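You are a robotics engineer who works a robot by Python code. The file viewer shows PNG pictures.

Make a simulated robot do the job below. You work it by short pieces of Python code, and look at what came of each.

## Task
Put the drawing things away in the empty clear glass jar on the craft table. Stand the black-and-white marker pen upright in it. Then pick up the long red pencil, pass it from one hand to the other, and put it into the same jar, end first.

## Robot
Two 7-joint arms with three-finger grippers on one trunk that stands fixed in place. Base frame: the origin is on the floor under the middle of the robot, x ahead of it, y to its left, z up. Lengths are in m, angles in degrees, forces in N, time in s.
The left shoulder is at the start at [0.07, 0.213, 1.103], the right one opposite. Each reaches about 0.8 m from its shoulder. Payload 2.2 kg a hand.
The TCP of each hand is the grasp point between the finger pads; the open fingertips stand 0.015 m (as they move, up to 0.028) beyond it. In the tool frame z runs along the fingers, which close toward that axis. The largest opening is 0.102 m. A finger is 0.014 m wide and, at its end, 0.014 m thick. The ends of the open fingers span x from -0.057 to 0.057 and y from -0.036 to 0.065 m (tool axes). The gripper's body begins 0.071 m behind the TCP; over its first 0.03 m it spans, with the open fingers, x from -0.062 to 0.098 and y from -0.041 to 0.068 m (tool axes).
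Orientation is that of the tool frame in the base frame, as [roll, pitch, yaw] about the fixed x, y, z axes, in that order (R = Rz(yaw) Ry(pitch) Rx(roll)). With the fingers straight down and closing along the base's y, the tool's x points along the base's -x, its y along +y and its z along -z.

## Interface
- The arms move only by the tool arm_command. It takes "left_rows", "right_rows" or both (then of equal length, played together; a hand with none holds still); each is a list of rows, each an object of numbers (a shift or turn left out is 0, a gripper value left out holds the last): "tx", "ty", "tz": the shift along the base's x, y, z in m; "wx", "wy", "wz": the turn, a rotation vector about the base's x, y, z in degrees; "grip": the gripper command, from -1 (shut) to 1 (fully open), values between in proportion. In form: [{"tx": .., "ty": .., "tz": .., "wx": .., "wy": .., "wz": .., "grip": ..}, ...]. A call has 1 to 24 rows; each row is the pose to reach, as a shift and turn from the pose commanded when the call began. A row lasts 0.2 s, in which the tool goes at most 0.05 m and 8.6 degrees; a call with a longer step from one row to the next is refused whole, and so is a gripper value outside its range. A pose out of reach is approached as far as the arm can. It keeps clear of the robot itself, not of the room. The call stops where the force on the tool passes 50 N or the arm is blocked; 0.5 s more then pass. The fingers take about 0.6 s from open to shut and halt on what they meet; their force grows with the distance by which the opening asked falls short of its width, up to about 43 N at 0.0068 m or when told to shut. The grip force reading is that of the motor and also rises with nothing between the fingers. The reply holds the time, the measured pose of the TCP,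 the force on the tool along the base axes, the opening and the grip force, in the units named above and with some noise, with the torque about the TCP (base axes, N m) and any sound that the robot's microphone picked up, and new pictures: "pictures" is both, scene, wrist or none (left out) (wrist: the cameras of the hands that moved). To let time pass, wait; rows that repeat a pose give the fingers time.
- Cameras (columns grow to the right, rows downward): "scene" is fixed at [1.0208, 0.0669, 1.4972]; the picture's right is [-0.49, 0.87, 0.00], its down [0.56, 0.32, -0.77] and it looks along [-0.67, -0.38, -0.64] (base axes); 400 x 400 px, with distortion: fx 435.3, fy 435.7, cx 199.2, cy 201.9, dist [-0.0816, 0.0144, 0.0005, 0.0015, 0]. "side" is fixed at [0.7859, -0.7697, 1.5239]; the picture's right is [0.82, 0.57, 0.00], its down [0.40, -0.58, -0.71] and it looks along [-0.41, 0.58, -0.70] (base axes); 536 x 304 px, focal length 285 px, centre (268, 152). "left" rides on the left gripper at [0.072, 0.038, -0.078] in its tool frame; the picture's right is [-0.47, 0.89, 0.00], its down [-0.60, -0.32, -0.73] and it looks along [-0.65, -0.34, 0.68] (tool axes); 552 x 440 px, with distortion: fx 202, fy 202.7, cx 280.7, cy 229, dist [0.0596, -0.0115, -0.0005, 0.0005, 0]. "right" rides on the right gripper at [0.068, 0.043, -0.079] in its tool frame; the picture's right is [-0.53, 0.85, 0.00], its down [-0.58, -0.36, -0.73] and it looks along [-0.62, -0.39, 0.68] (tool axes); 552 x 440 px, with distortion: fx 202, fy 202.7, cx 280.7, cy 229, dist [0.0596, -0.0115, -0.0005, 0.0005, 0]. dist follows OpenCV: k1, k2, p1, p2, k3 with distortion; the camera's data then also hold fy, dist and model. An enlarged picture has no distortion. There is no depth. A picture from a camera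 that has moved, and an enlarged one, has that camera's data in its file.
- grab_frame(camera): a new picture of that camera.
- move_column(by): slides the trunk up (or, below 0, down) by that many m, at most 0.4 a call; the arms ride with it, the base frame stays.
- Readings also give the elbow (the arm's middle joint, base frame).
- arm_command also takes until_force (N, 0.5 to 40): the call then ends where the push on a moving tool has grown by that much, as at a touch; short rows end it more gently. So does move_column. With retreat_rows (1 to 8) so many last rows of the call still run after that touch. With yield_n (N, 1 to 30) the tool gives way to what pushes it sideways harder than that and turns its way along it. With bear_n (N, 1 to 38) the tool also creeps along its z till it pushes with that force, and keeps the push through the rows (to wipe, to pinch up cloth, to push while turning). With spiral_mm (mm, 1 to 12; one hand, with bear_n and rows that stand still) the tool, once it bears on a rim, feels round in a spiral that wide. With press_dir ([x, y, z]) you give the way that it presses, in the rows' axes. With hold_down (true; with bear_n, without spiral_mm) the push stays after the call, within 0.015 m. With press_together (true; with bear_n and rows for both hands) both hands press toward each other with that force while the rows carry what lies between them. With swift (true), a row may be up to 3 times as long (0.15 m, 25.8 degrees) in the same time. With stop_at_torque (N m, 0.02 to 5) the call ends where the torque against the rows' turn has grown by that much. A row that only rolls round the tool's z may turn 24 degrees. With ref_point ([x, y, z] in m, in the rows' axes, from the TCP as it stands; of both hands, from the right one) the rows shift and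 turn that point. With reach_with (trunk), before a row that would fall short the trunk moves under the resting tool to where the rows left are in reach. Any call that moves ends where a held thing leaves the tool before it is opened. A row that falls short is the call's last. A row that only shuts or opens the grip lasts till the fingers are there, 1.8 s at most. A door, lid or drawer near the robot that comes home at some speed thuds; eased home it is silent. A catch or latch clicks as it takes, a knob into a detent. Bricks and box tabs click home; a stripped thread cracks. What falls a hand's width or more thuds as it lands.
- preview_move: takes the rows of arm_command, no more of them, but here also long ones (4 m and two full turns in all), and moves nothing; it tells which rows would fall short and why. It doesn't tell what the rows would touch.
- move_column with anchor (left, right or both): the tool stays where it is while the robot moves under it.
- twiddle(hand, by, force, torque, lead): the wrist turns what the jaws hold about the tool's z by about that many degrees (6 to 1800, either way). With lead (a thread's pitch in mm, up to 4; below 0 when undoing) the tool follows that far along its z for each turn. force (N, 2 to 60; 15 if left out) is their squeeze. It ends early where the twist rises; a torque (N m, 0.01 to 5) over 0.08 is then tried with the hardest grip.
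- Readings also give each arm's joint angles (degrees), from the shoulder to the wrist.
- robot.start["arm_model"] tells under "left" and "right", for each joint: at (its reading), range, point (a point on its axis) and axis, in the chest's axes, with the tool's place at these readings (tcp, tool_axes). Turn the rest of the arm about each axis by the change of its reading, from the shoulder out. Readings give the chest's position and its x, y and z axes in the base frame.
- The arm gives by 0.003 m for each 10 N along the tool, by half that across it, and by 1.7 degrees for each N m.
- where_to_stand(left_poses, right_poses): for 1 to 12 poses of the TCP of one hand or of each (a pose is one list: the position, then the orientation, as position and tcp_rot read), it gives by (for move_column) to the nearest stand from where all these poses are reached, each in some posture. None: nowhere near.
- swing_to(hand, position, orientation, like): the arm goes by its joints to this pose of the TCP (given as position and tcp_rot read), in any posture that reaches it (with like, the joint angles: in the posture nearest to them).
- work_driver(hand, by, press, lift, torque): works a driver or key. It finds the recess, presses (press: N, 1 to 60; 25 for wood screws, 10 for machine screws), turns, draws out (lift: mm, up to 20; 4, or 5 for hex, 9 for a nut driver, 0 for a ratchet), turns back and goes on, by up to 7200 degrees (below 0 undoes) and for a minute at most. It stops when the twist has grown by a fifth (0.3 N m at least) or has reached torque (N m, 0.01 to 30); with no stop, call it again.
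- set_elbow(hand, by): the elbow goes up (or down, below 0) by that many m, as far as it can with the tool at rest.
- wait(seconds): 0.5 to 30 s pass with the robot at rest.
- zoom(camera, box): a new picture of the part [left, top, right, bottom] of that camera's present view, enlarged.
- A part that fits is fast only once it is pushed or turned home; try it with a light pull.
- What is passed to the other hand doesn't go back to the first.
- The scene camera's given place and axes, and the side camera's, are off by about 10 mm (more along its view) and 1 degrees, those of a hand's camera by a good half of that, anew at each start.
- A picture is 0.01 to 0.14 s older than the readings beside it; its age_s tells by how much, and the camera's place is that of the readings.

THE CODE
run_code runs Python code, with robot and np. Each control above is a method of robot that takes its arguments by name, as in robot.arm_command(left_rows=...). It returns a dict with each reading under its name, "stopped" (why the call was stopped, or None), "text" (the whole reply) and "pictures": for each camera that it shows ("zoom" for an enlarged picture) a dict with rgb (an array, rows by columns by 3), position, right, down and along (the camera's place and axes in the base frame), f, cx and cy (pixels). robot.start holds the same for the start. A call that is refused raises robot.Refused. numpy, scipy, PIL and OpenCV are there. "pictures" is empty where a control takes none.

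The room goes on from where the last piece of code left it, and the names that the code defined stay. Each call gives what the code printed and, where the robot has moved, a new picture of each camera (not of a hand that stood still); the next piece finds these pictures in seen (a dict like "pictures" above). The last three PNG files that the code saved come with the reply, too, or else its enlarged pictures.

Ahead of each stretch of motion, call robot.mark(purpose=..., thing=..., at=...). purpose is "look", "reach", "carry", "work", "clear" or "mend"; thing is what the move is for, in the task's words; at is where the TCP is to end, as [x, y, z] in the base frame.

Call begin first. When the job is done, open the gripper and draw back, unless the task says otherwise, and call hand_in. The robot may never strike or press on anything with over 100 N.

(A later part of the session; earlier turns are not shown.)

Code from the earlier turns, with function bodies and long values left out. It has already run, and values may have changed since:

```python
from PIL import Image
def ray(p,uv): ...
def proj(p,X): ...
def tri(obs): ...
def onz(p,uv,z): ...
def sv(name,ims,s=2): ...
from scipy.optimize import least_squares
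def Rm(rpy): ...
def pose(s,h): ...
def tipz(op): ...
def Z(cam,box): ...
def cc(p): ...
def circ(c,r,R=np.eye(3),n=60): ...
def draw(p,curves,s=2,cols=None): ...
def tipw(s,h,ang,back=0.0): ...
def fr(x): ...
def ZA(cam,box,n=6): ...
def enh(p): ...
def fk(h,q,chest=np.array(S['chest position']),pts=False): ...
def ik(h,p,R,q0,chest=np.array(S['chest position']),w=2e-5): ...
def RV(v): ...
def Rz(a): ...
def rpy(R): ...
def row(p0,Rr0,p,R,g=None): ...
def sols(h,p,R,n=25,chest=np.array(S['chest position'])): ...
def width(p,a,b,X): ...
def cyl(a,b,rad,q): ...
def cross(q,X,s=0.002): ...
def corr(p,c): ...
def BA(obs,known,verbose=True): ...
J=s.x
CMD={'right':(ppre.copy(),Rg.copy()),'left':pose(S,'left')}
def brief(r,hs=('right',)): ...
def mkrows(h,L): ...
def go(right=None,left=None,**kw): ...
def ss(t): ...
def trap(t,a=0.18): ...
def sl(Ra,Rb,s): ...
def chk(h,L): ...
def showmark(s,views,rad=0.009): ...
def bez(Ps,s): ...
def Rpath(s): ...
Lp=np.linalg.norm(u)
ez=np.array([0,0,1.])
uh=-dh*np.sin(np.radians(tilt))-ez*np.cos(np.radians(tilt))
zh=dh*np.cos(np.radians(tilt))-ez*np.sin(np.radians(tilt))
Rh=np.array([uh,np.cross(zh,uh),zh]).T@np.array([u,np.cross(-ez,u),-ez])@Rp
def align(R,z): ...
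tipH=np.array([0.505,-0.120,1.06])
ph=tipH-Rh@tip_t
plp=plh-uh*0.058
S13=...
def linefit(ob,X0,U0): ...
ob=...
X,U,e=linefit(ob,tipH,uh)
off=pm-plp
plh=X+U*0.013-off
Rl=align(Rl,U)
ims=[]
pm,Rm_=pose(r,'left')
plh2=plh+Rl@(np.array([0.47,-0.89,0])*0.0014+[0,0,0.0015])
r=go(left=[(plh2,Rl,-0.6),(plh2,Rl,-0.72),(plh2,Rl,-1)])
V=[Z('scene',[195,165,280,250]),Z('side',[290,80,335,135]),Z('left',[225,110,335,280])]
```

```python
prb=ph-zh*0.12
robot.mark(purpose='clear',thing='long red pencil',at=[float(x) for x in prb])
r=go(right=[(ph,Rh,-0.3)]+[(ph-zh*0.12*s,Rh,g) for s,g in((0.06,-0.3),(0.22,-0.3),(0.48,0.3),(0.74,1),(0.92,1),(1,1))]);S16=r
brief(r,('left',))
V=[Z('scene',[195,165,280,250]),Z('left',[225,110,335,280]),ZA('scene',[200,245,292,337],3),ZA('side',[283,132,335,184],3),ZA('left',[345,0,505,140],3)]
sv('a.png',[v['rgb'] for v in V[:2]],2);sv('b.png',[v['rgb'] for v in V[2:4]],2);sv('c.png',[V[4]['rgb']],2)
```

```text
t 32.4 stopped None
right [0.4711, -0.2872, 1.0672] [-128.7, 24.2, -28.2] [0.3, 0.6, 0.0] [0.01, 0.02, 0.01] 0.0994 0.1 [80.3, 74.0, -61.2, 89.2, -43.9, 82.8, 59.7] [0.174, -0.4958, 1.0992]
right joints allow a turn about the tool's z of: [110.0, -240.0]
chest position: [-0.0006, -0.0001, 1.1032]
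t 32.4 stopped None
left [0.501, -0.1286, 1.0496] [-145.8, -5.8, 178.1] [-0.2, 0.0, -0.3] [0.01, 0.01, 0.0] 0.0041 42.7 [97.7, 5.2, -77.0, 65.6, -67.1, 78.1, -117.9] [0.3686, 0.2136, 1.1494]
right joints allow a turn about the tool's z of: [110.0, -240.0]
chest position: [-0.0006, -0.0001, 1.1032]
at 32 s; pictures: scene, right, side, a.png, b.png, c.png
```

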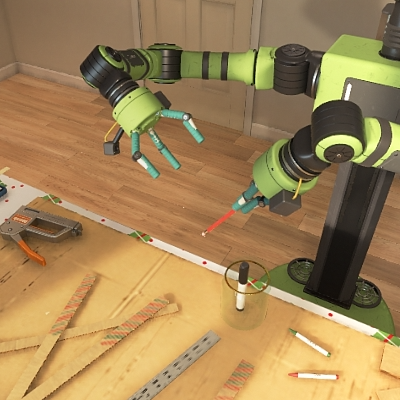

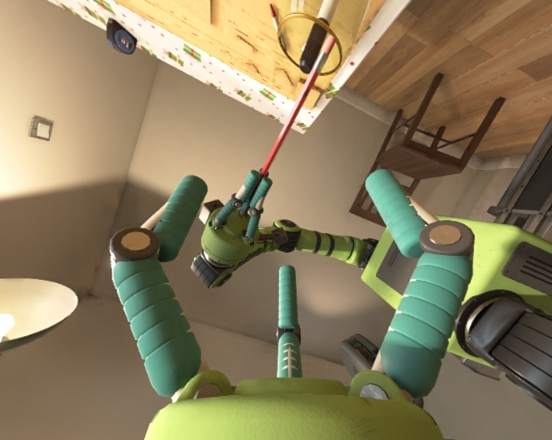

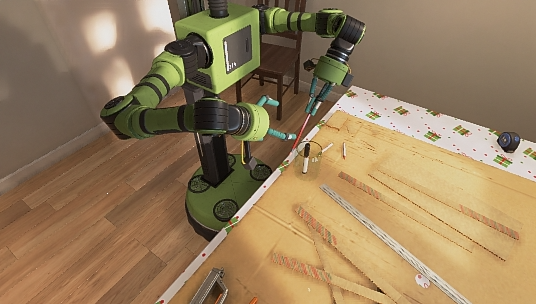

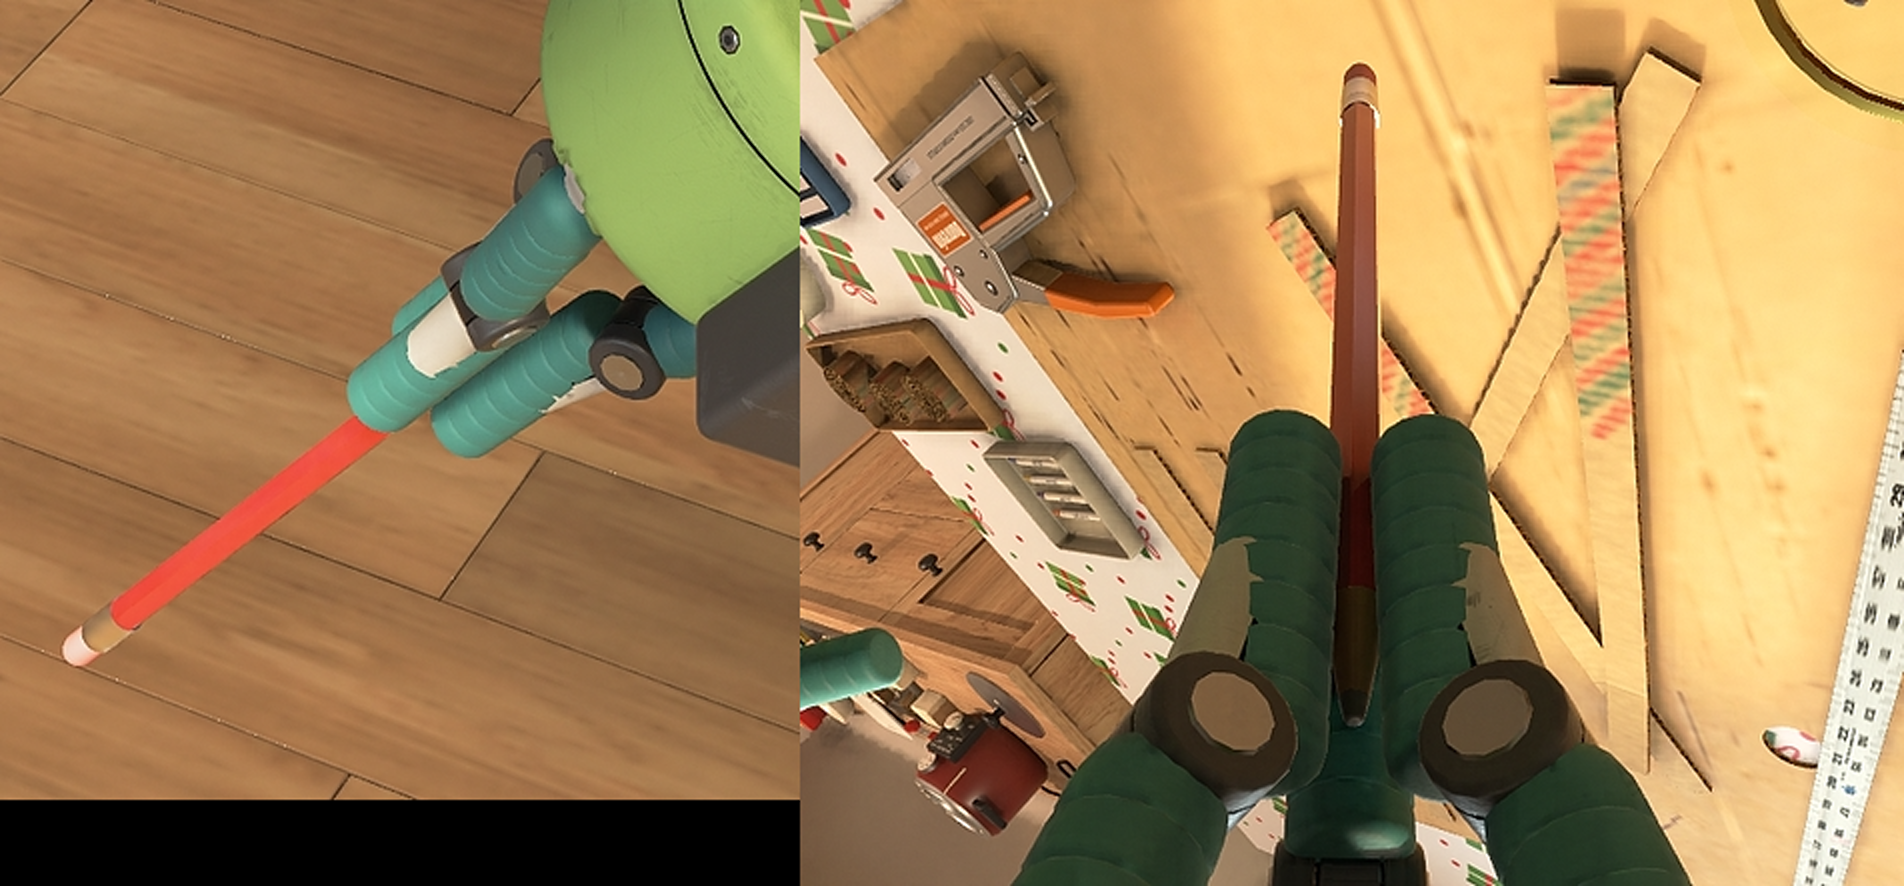

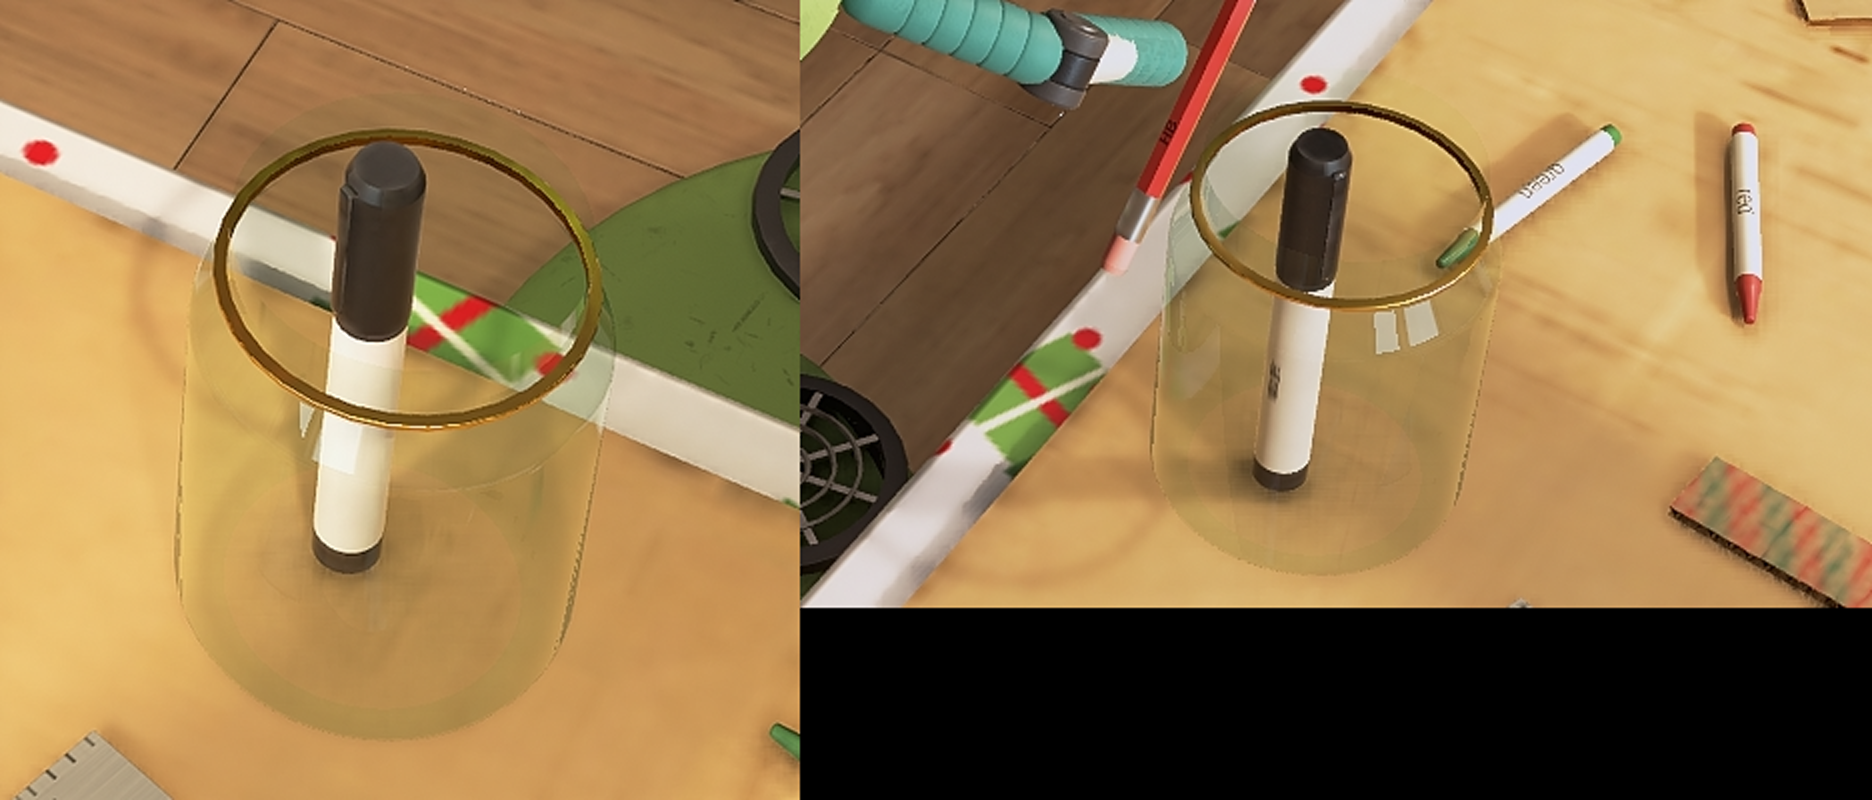

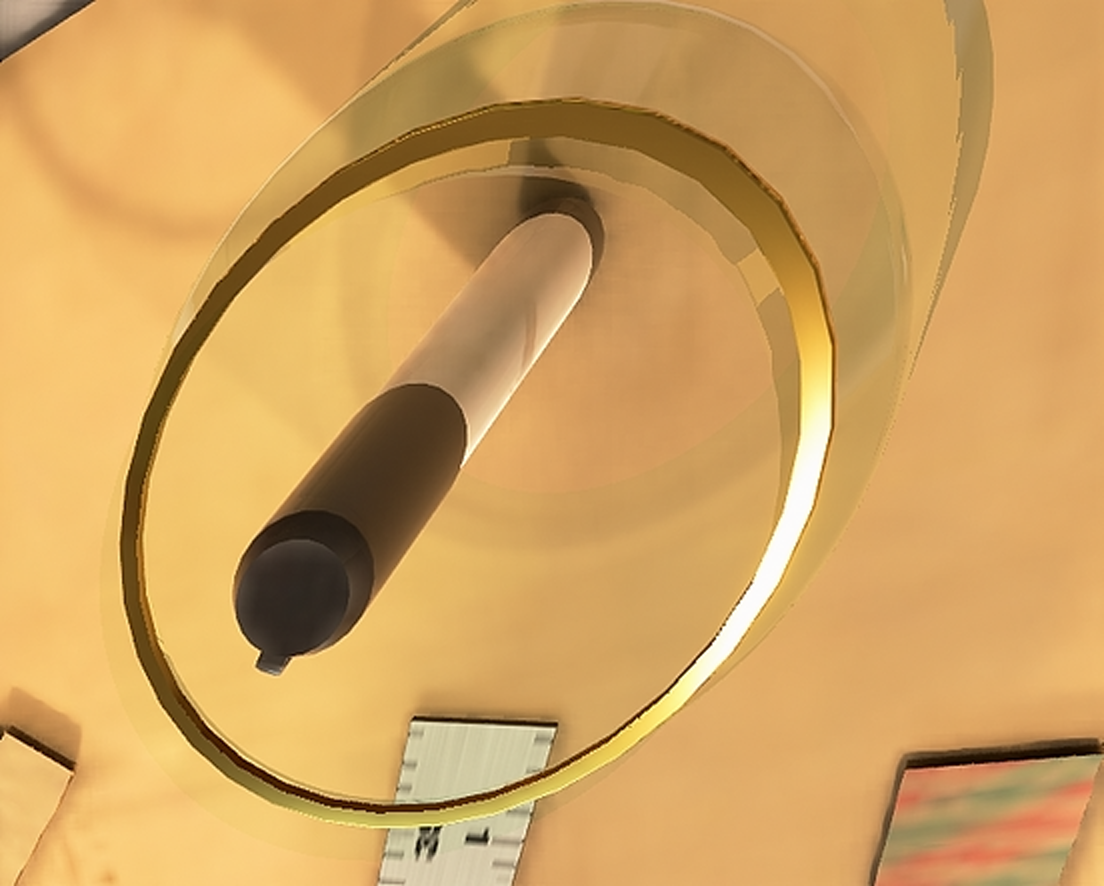

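```python
mt=tri([(cc(V[2]),(386/2,166/2)),(cc(V[3]),((1323-800)/2,145/2)),(cc(V[4]),(293/2,598/2))]);print(mt)
mb=tri([(cc(V[2]),(347/2,546/2)),(cc(V[3]),((1280-800)/2,470/2)),(cc(V[4]),(561/2,245/2))]);print(mb)
er=tri([(cc(V[0]),(77/2,651/2)),(cc(V[1]),((1360-800)/2,78/2)),(cc(V[3]),((1114-800)/2,269/2))]);print(er)
pl0,Rl0=CMD['left'];er_t=Rl0.T@(er[0]-pl0);print(er_t)
M=(mt[0]+mb[0])/2;Jc=np.array([J[0],J[1],0]);dm=Jc-[M[0],M[1],0];om=np.linalg.norm(dm);dm/=om;print(dm,om)
uf=-dm*np.sin(np.radians(9))-ez*np.cos(np.radians(9));Rf=align(Rl0,uf)
er_t=np.array([0,0,er_t[2]])
e0=pl0+Rl0@er_t;e1=Jc+dm*0.020+[0,0,0.900];ef=Jc+dm*(0.0205-om)+[0,0,0.757]
n=10;LL=[]
for i in range(1,n+1):
    s=trap(i/n,0.3);R=sl(Rl0,Rf,s);e=bez([e0,e0+(e1-e0)*0.4+[0,0,0.008],e1+[0,0,0.022]-dm*0.01,e1],s)
    LL.append((e-R@er_t,R));print(e,LL[-1][0])
chk('left',LL)
pv=robot.preview_move(left_rows=mkrows('left',LL+[(ef-Rf@er_t,Rf)]))['text'];print(pv)
if pv.startswith('every') and 0.005<om<0.016:
    robot.mark(purpose='carry',thing='long red pencil',at=[float(x) for x in ef-Rf@er_t])
    r=go(left=LL);S17=r
    V=[Z('scene',[200,190,310,320]),Z('side',[283,105,345,184]),Z('left',[215,55,345,200])]
    ims=[]
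    for p in V:
        q=cc(p);ims.append(draw(p,cyl(e1,e1-uf*0.13,0.0036,q)+[(q,circ(J[:3],J[3])),(q,circ(ef,0.0036))]+cyl(mt[0],mb[0],0.0088,q),2))
    sv('a.png',ims[:2],1);sv('b.png',ims[2:],1)
```

```text
(array([ 0.4976, -0.1239,  0.8939]), [0.0008, 0.0013, 0.0013])
(array([ 0.497 , -0.1229,  0.757 ]), [0.0002, 0.0012, 0.0013])
(array([ 0.4866, -0.2191,  0.9172]), [0.0009, 0.0013, 0.0012])
[-0.0015  0.002   0.1608]
[0.3034 0.9529 0.    ] 0.009275812751801242
[ 0.4858 -0.2171  0.9185] [ 0.5012 -0.1281  1.0515]
[ 0.4876 -0.2061  0.9187] [ 0.5026 -0.1214  1.0545]
[ 0.4907 -0.1871  0.9189] [ 0.5048 -0.1098  1.0592]
[ 0.4943 -0.1644  0.9188] [ 0.5073 -0.0963  1.0638]
[ 0.4977 -0.1429  0.9177] [ 0.5096 -0.0842  1.0669]
[ 0.5008 -0.1239  0.9153] [ 0.5115 -0.0749  1.068 ]
[ 0.5034 -0.1087  0.911 ] [ 0.5129 -0.0696  1.0666]
[ 0.5052 -0.0997  0.9056] [ 0.5136 -0.069   1.0632]
[ 0.506  -0.0963  0.9015] [ 0.5138 -0.0707  1.06  ]
[ 0.5062 -0.0955  0.9   ] [ 0.5138 -0.0716  1.0588]
[(0.002, 0.6), (0.008, 1.9), (0.013, 3.1), (0.015, 3.7), (0.013, 3.7), (0.01, 3.7), (0.006, 3.7), (0.004, 3.1), (0.004, 1.9), (0.002, 0.6)]
every row is in reach
t 34.8 stopped None
left [0.5143, -0.0706, 1.0589] [-171.4, -2.7, 179.6] [0.8, 0.3, -0.2] [-0.01, 0.01, 0.01] 0.0041 42.8 [107.8, -2.3, -84.9, 52.7, -71.2, 98.1, -121.6] [0.3561, 0.1712, 1.195]
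left joints allow a turn about the tool's z of: [50.0, -310.0]
chest position: [-0.0008, 0.0001, 1.1032]
at 35 s; pictures: scene, left, side, a.png, b.png
```

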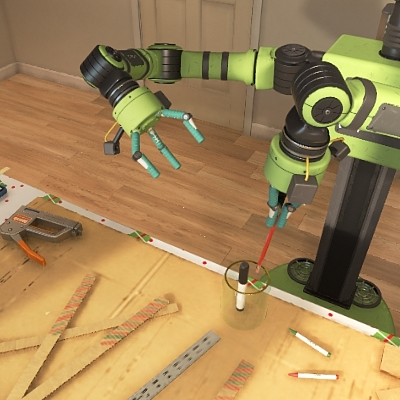

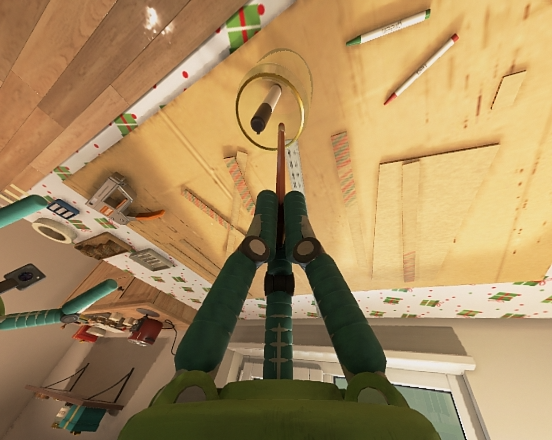

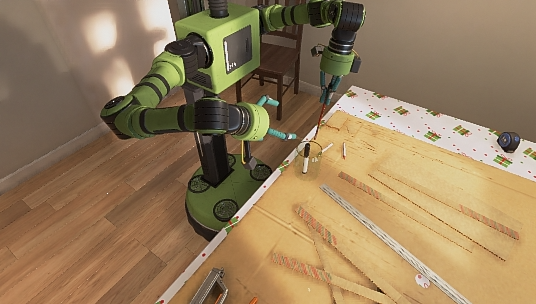

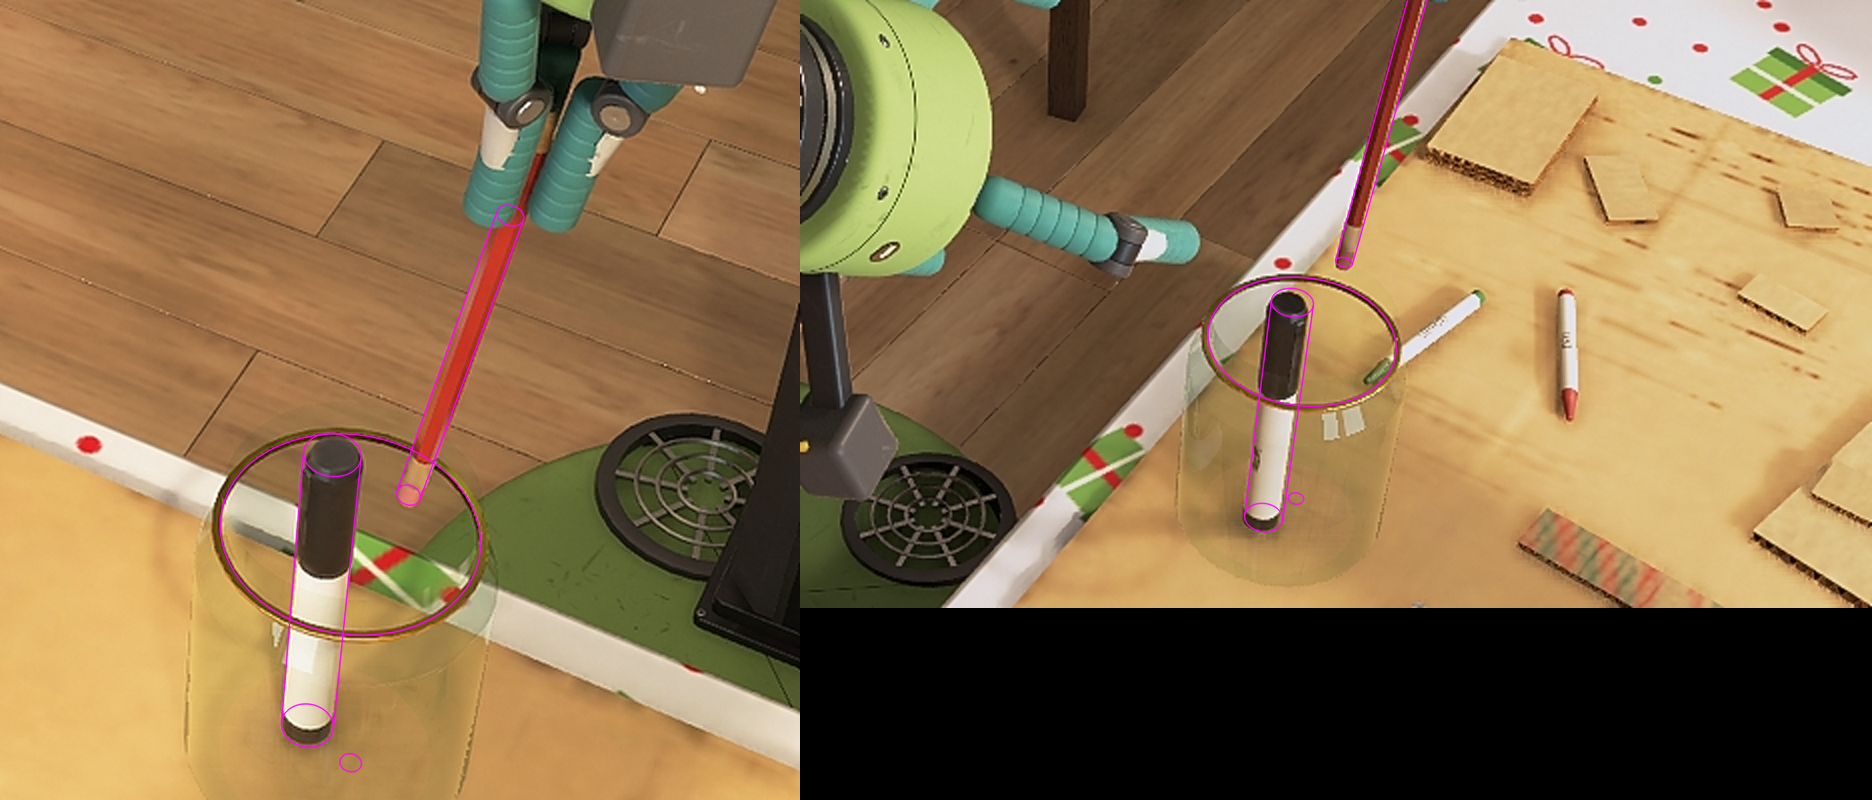

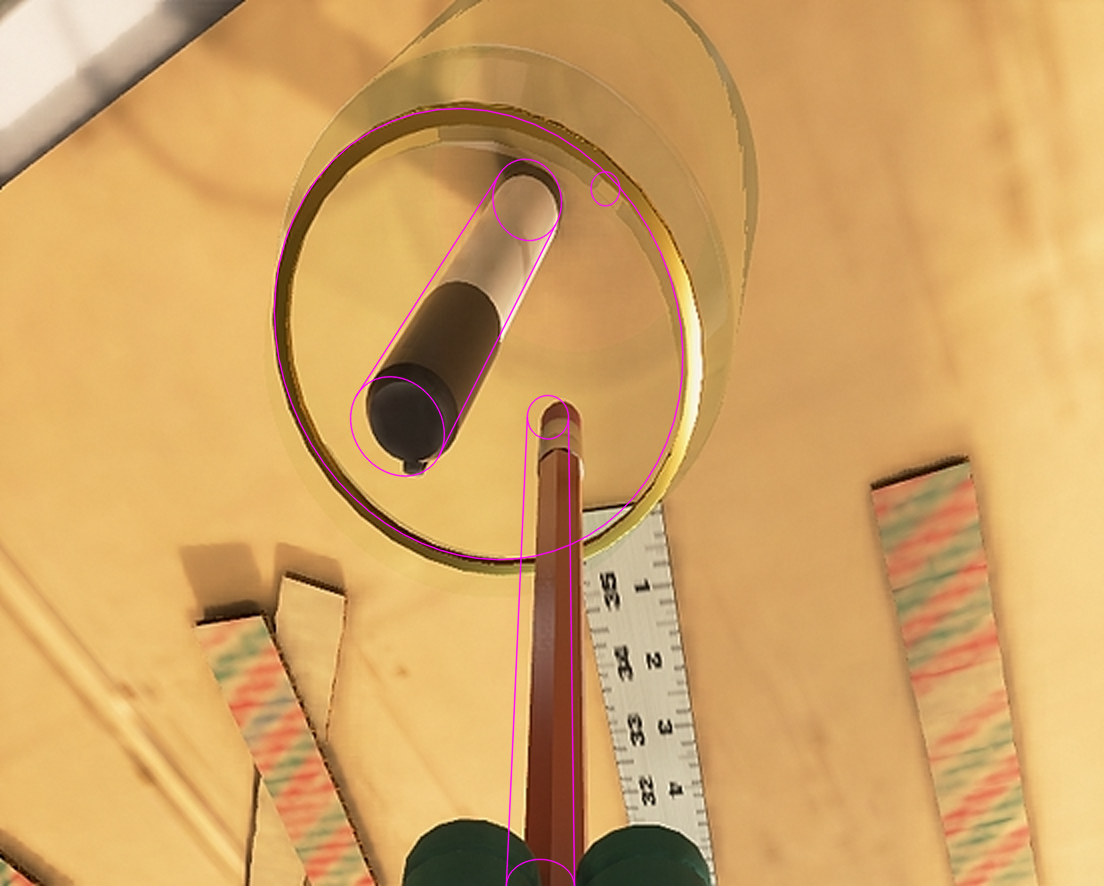

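```python
ef2=ef-dm*0.0005
e2=ef2+(e1-ef2)*(0.010/0.143)
n=7
r=go(left=[(e1+(e2-e1)*trap(i/n,0.35)-Rf@er_t,Rf) for i in range(1,n+1)])
if not r['stopped'] and np.linalg.norm(r['left_force'])<3:
    r=go(left=[(ef2+[0,0,z]-Rf@er_t,Rf) for z in(0.005,0.002,0.0005,-0.001,-0.0025)],until_force=2.0)
S18=r
V=[ZA('scene',[200,225,310,337],3),ZA('side',[283,120,340,184],3),ZA('left',[190,70,330,250],3),ZA('right',[260,0,380,100],3)]
sv('a.png',[v['rgb'] for v in V[:2]],2);sv('b.png',[v['rgb'] for v in V[2:]],1.7)
```

```text
t 36.6 stopped None
left [0.51, -0.0783, 0.9244] [-171.3, -2.7, 179.6] [-0.2, 0.4, -0.4] [0.0, 0.02, 0.01] 0.0041 43.4 [96.0, 1.0, -92.9, 64.5, -77.2, 83.5, -117.2] [0.3715, 0.1909, 1.1336]
left joints allow a turn about the tool's z of: [50.0, -300.0]
chest position: [-0.0007, 0.0, 1.1034]
t 37.8 stopped stopped in row 4 (left hand): the force on the tool changed by as much as was asked; the commanded pose now lies on the row's line, as far along as the tool got
left [0.5117, -0.0796, 0.9179] [-171.2, -2.6, 179.5] [0.1, 0.0, 0.2] [-0.03, 0.03, -0.03] 0.0041 42.3 [95.3, 0.8, -93.1, 64.2, -77.6, 83.0, -117.4] [0.3713, 0.1875, 1.129]
left joints allow a turn about the tool's z of: [50.0, -300.0]
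chest position: [-0.0008, -0.0001, 1.1034]
stopped in row 4 (left hand): the force on the tool changed by as much as was asked; the commanded pose now lies on the row's line, as far along as the tool got
at 38 s; pictures: scene, left, side, a.png, b.png
```

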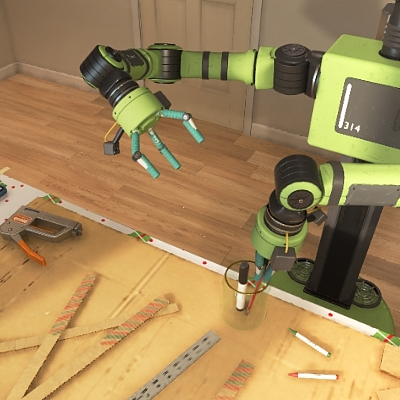

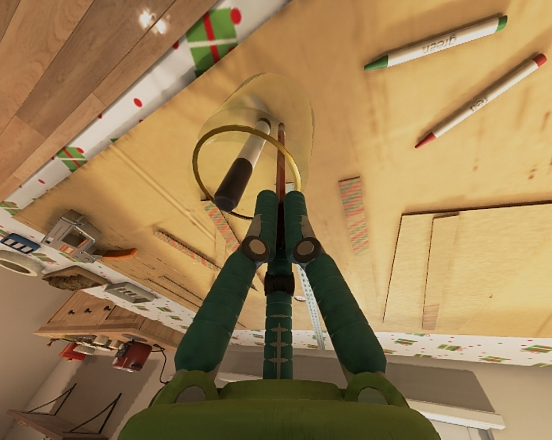

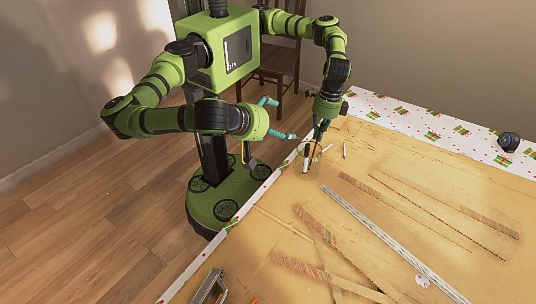

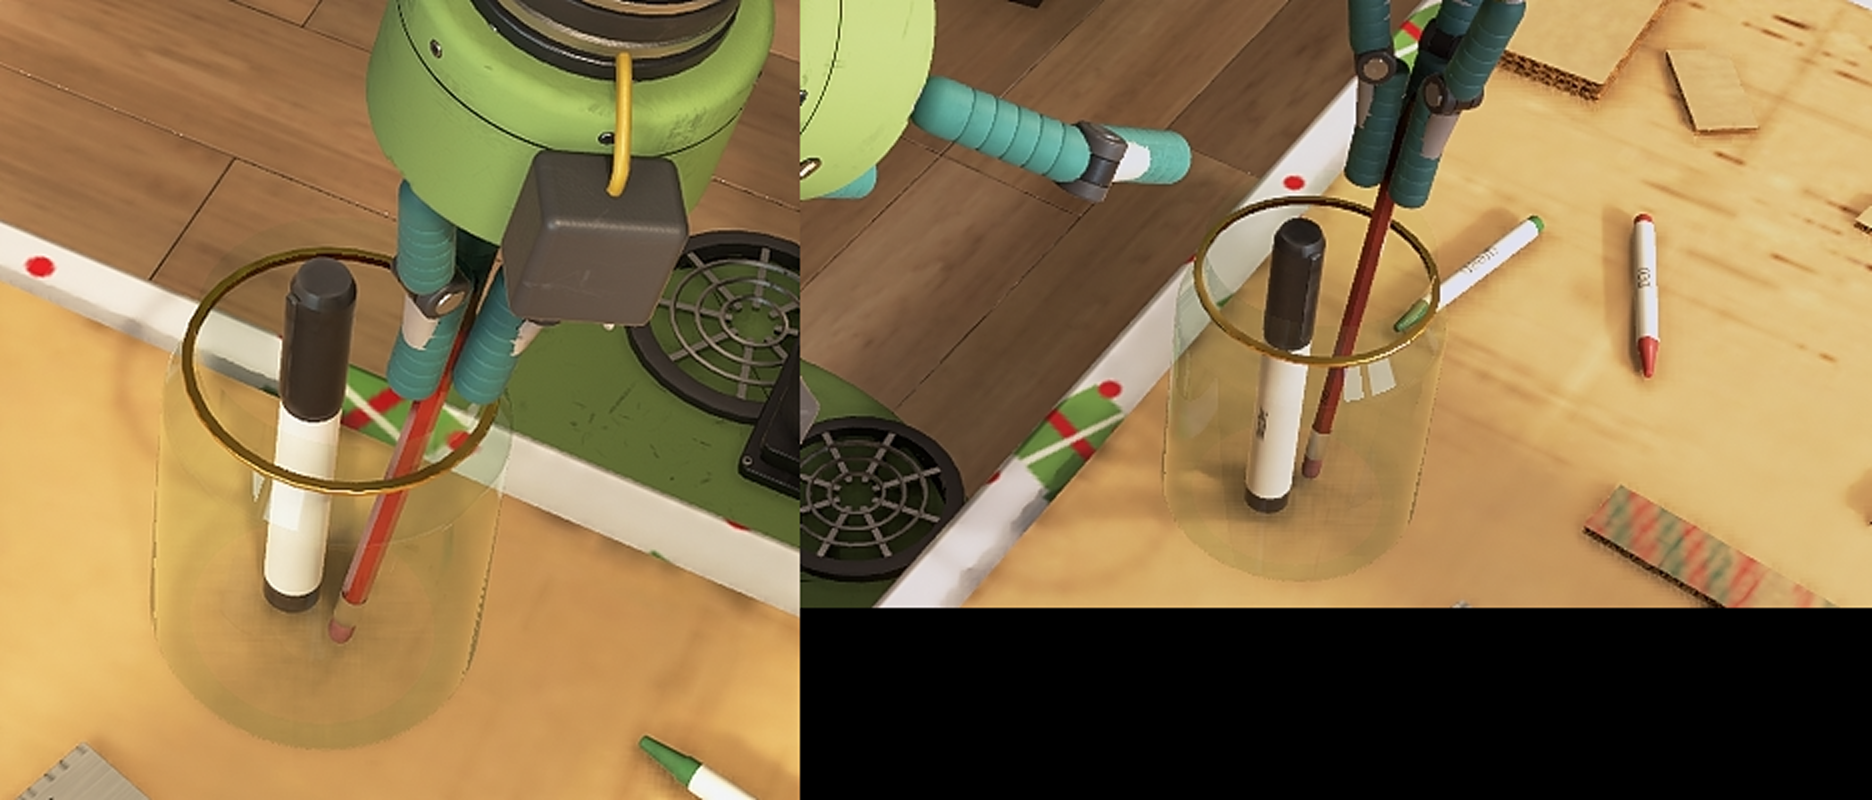

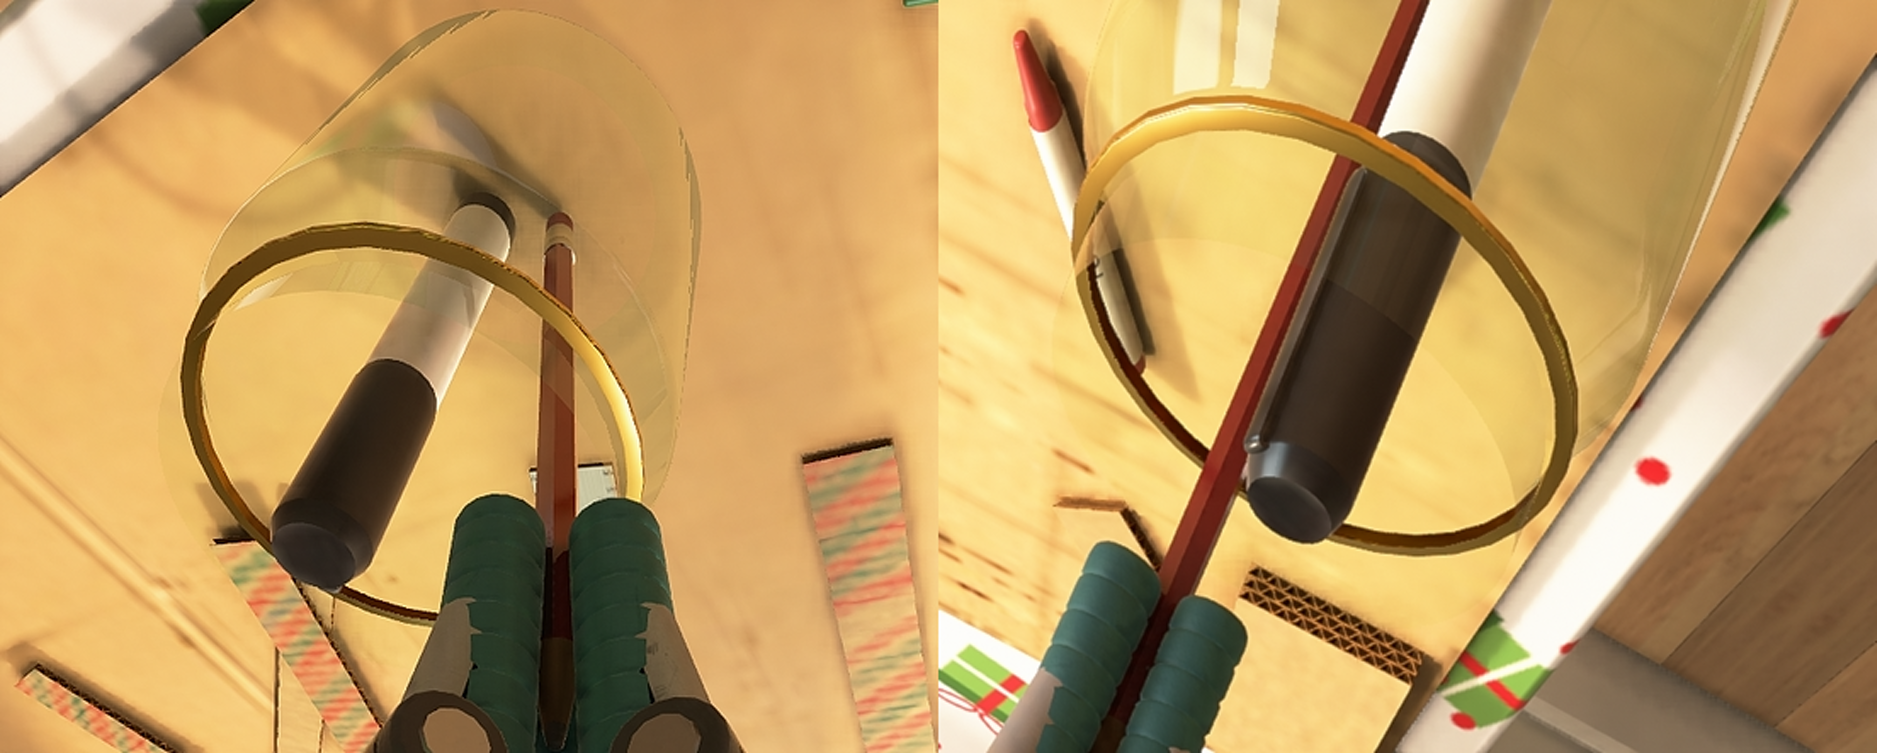

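```python
pf,Rf_=CMD['left'];pend_=pf-uf*0.135
robot.mark(purpose='clear',thing='long red pencil',at=[float(x) for x in pend_])
r=go(left=[(pf,Rf_,-0.42)])
V=[Z('scene',[200,225,310,337]),Z('side',[283,120,340,184]),Z('left',[190,70,330,280])]
sv('a.png',[v['rgb'] for v in V[:2]],2);sv('b.png',[v['rgb'] for v in V[2:]],2)
```

```text
t 38.3 stopped None
left [0.5117, -0.0795, 0.9178] [-171.2, -2.6, 179.5] [0.0, -0.2, 1.1] [-0.01, -0.05, 0.01] 0.0266 0.2 [95.3, 0.8, -93.1, 64.3, -77.6, 83.0, -117.4] [0.3713, 0.1875, 1.129]
left joints allow a turn about the tool's z of: [50.0, -300.0]
chest position: [-0.0007, 0.0, 1.1034]
at 38 s; pictures: scene, left, side, a.png, b.png
```

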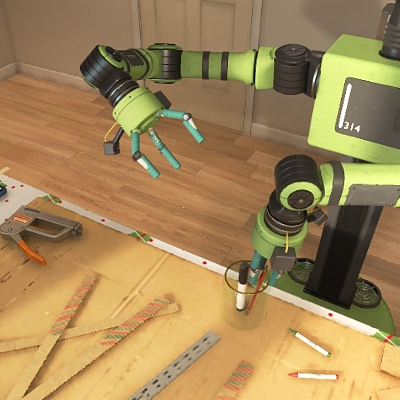

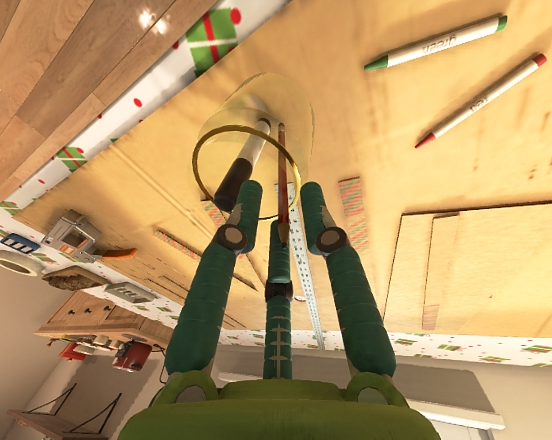

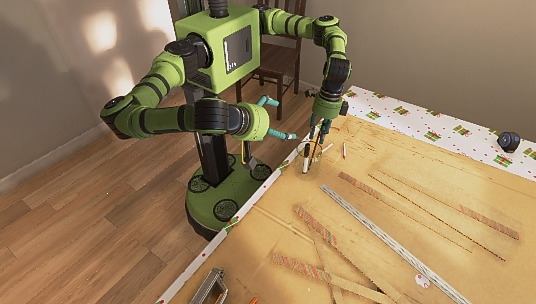

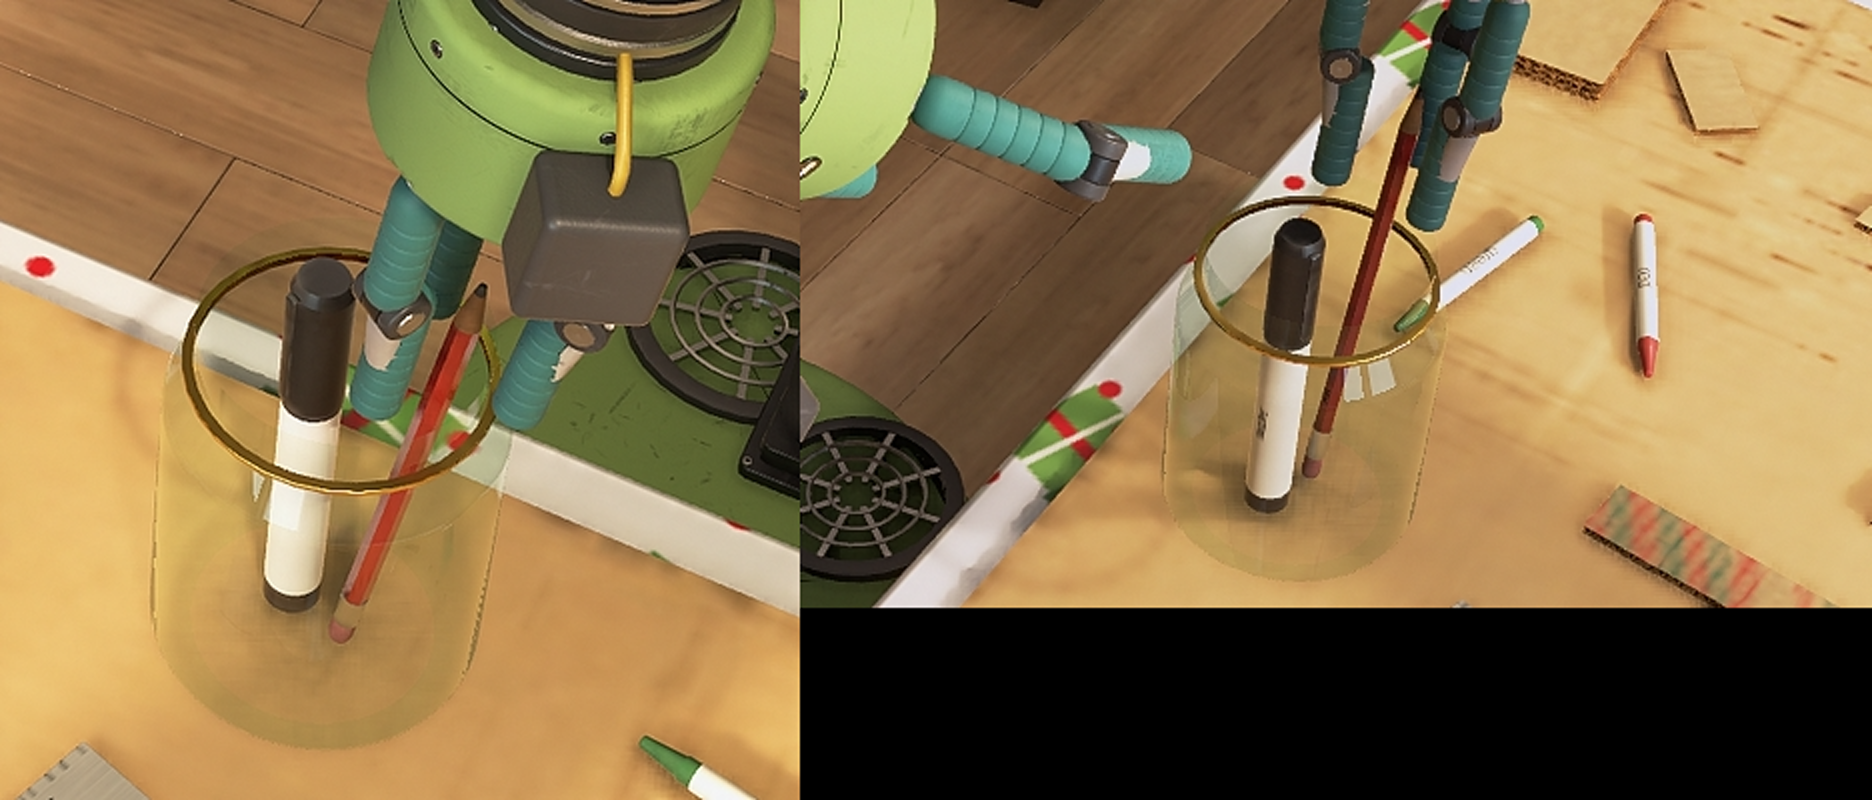

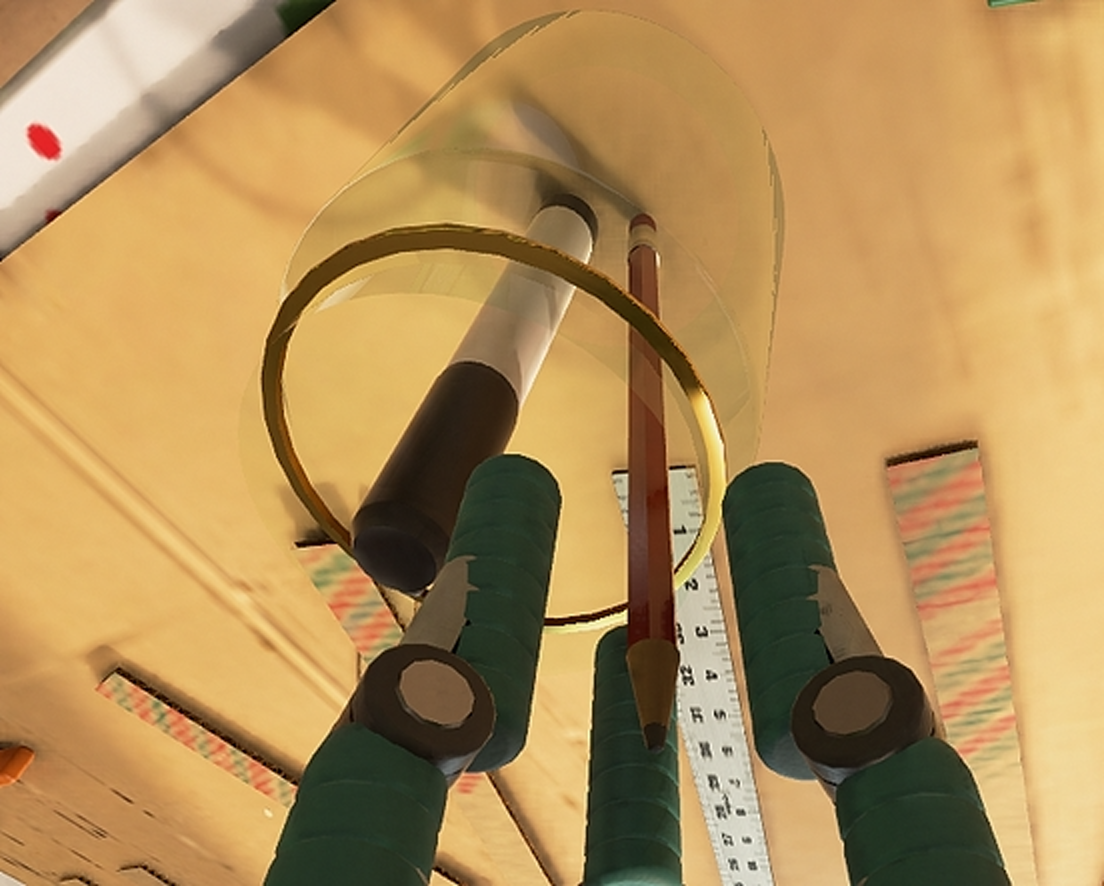

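```python
r=go(left=[(pf+(pend_-pf)*s,Rf_,g) for s,g in((0.05,-0.42),(0.18,-0.42),(0.38,-0.42),(0.6,0.2),(0.8,1),(0.94,1),(1,1))])
brief(r,('right',))
V=[Z('scene',[200,225,310,337]),Z('side',[283,120,340,184]),Z('left',[215,55,345,200])]
ims=[draw(p,[(cc(p),circ(J[:3],J[3]))],2) for p in V]
sv('a.png',ims[:2],1);sv('b.png',ims[2:],1)
```

```text
t 40.1 stopped None
left [0.5189, -0.0593, 1.0535] [-171.4, -2.9, 179.5] [-0.3, -0.5, -0.4] [0.02, -0.01, 0.02] 0.0993 0.0 [107.3, -0.2, -85.9, 54.5, -70.8, 97.4, -122.2] [0.3595, 0.1827, 1.1965]
left joints allow a turn about the tool's z of: [50.0, -310.0]
chest position: [-0.0007, 0.0, 1.1034]
t 40.1 stopped None
right [0.4708, -0.2871, 1.0674] [-128.7, 24.2, -28.2] [-0.5, 0.1, -0.1] [0.02, 0.0, -0.01] 0.0994 0.0 [80.3, 74.0, -61.2, 89.2, -44.0, 82.8, 59.7] [0.174, -0.4958, 1.0992]
left joints allow a turn about the tool's z of: [50.0, -310.0]
chest position: [-0.0007, 0.0, 1.1034]
at 40 s; pictures: scene, left, side, a.png, b.png
```

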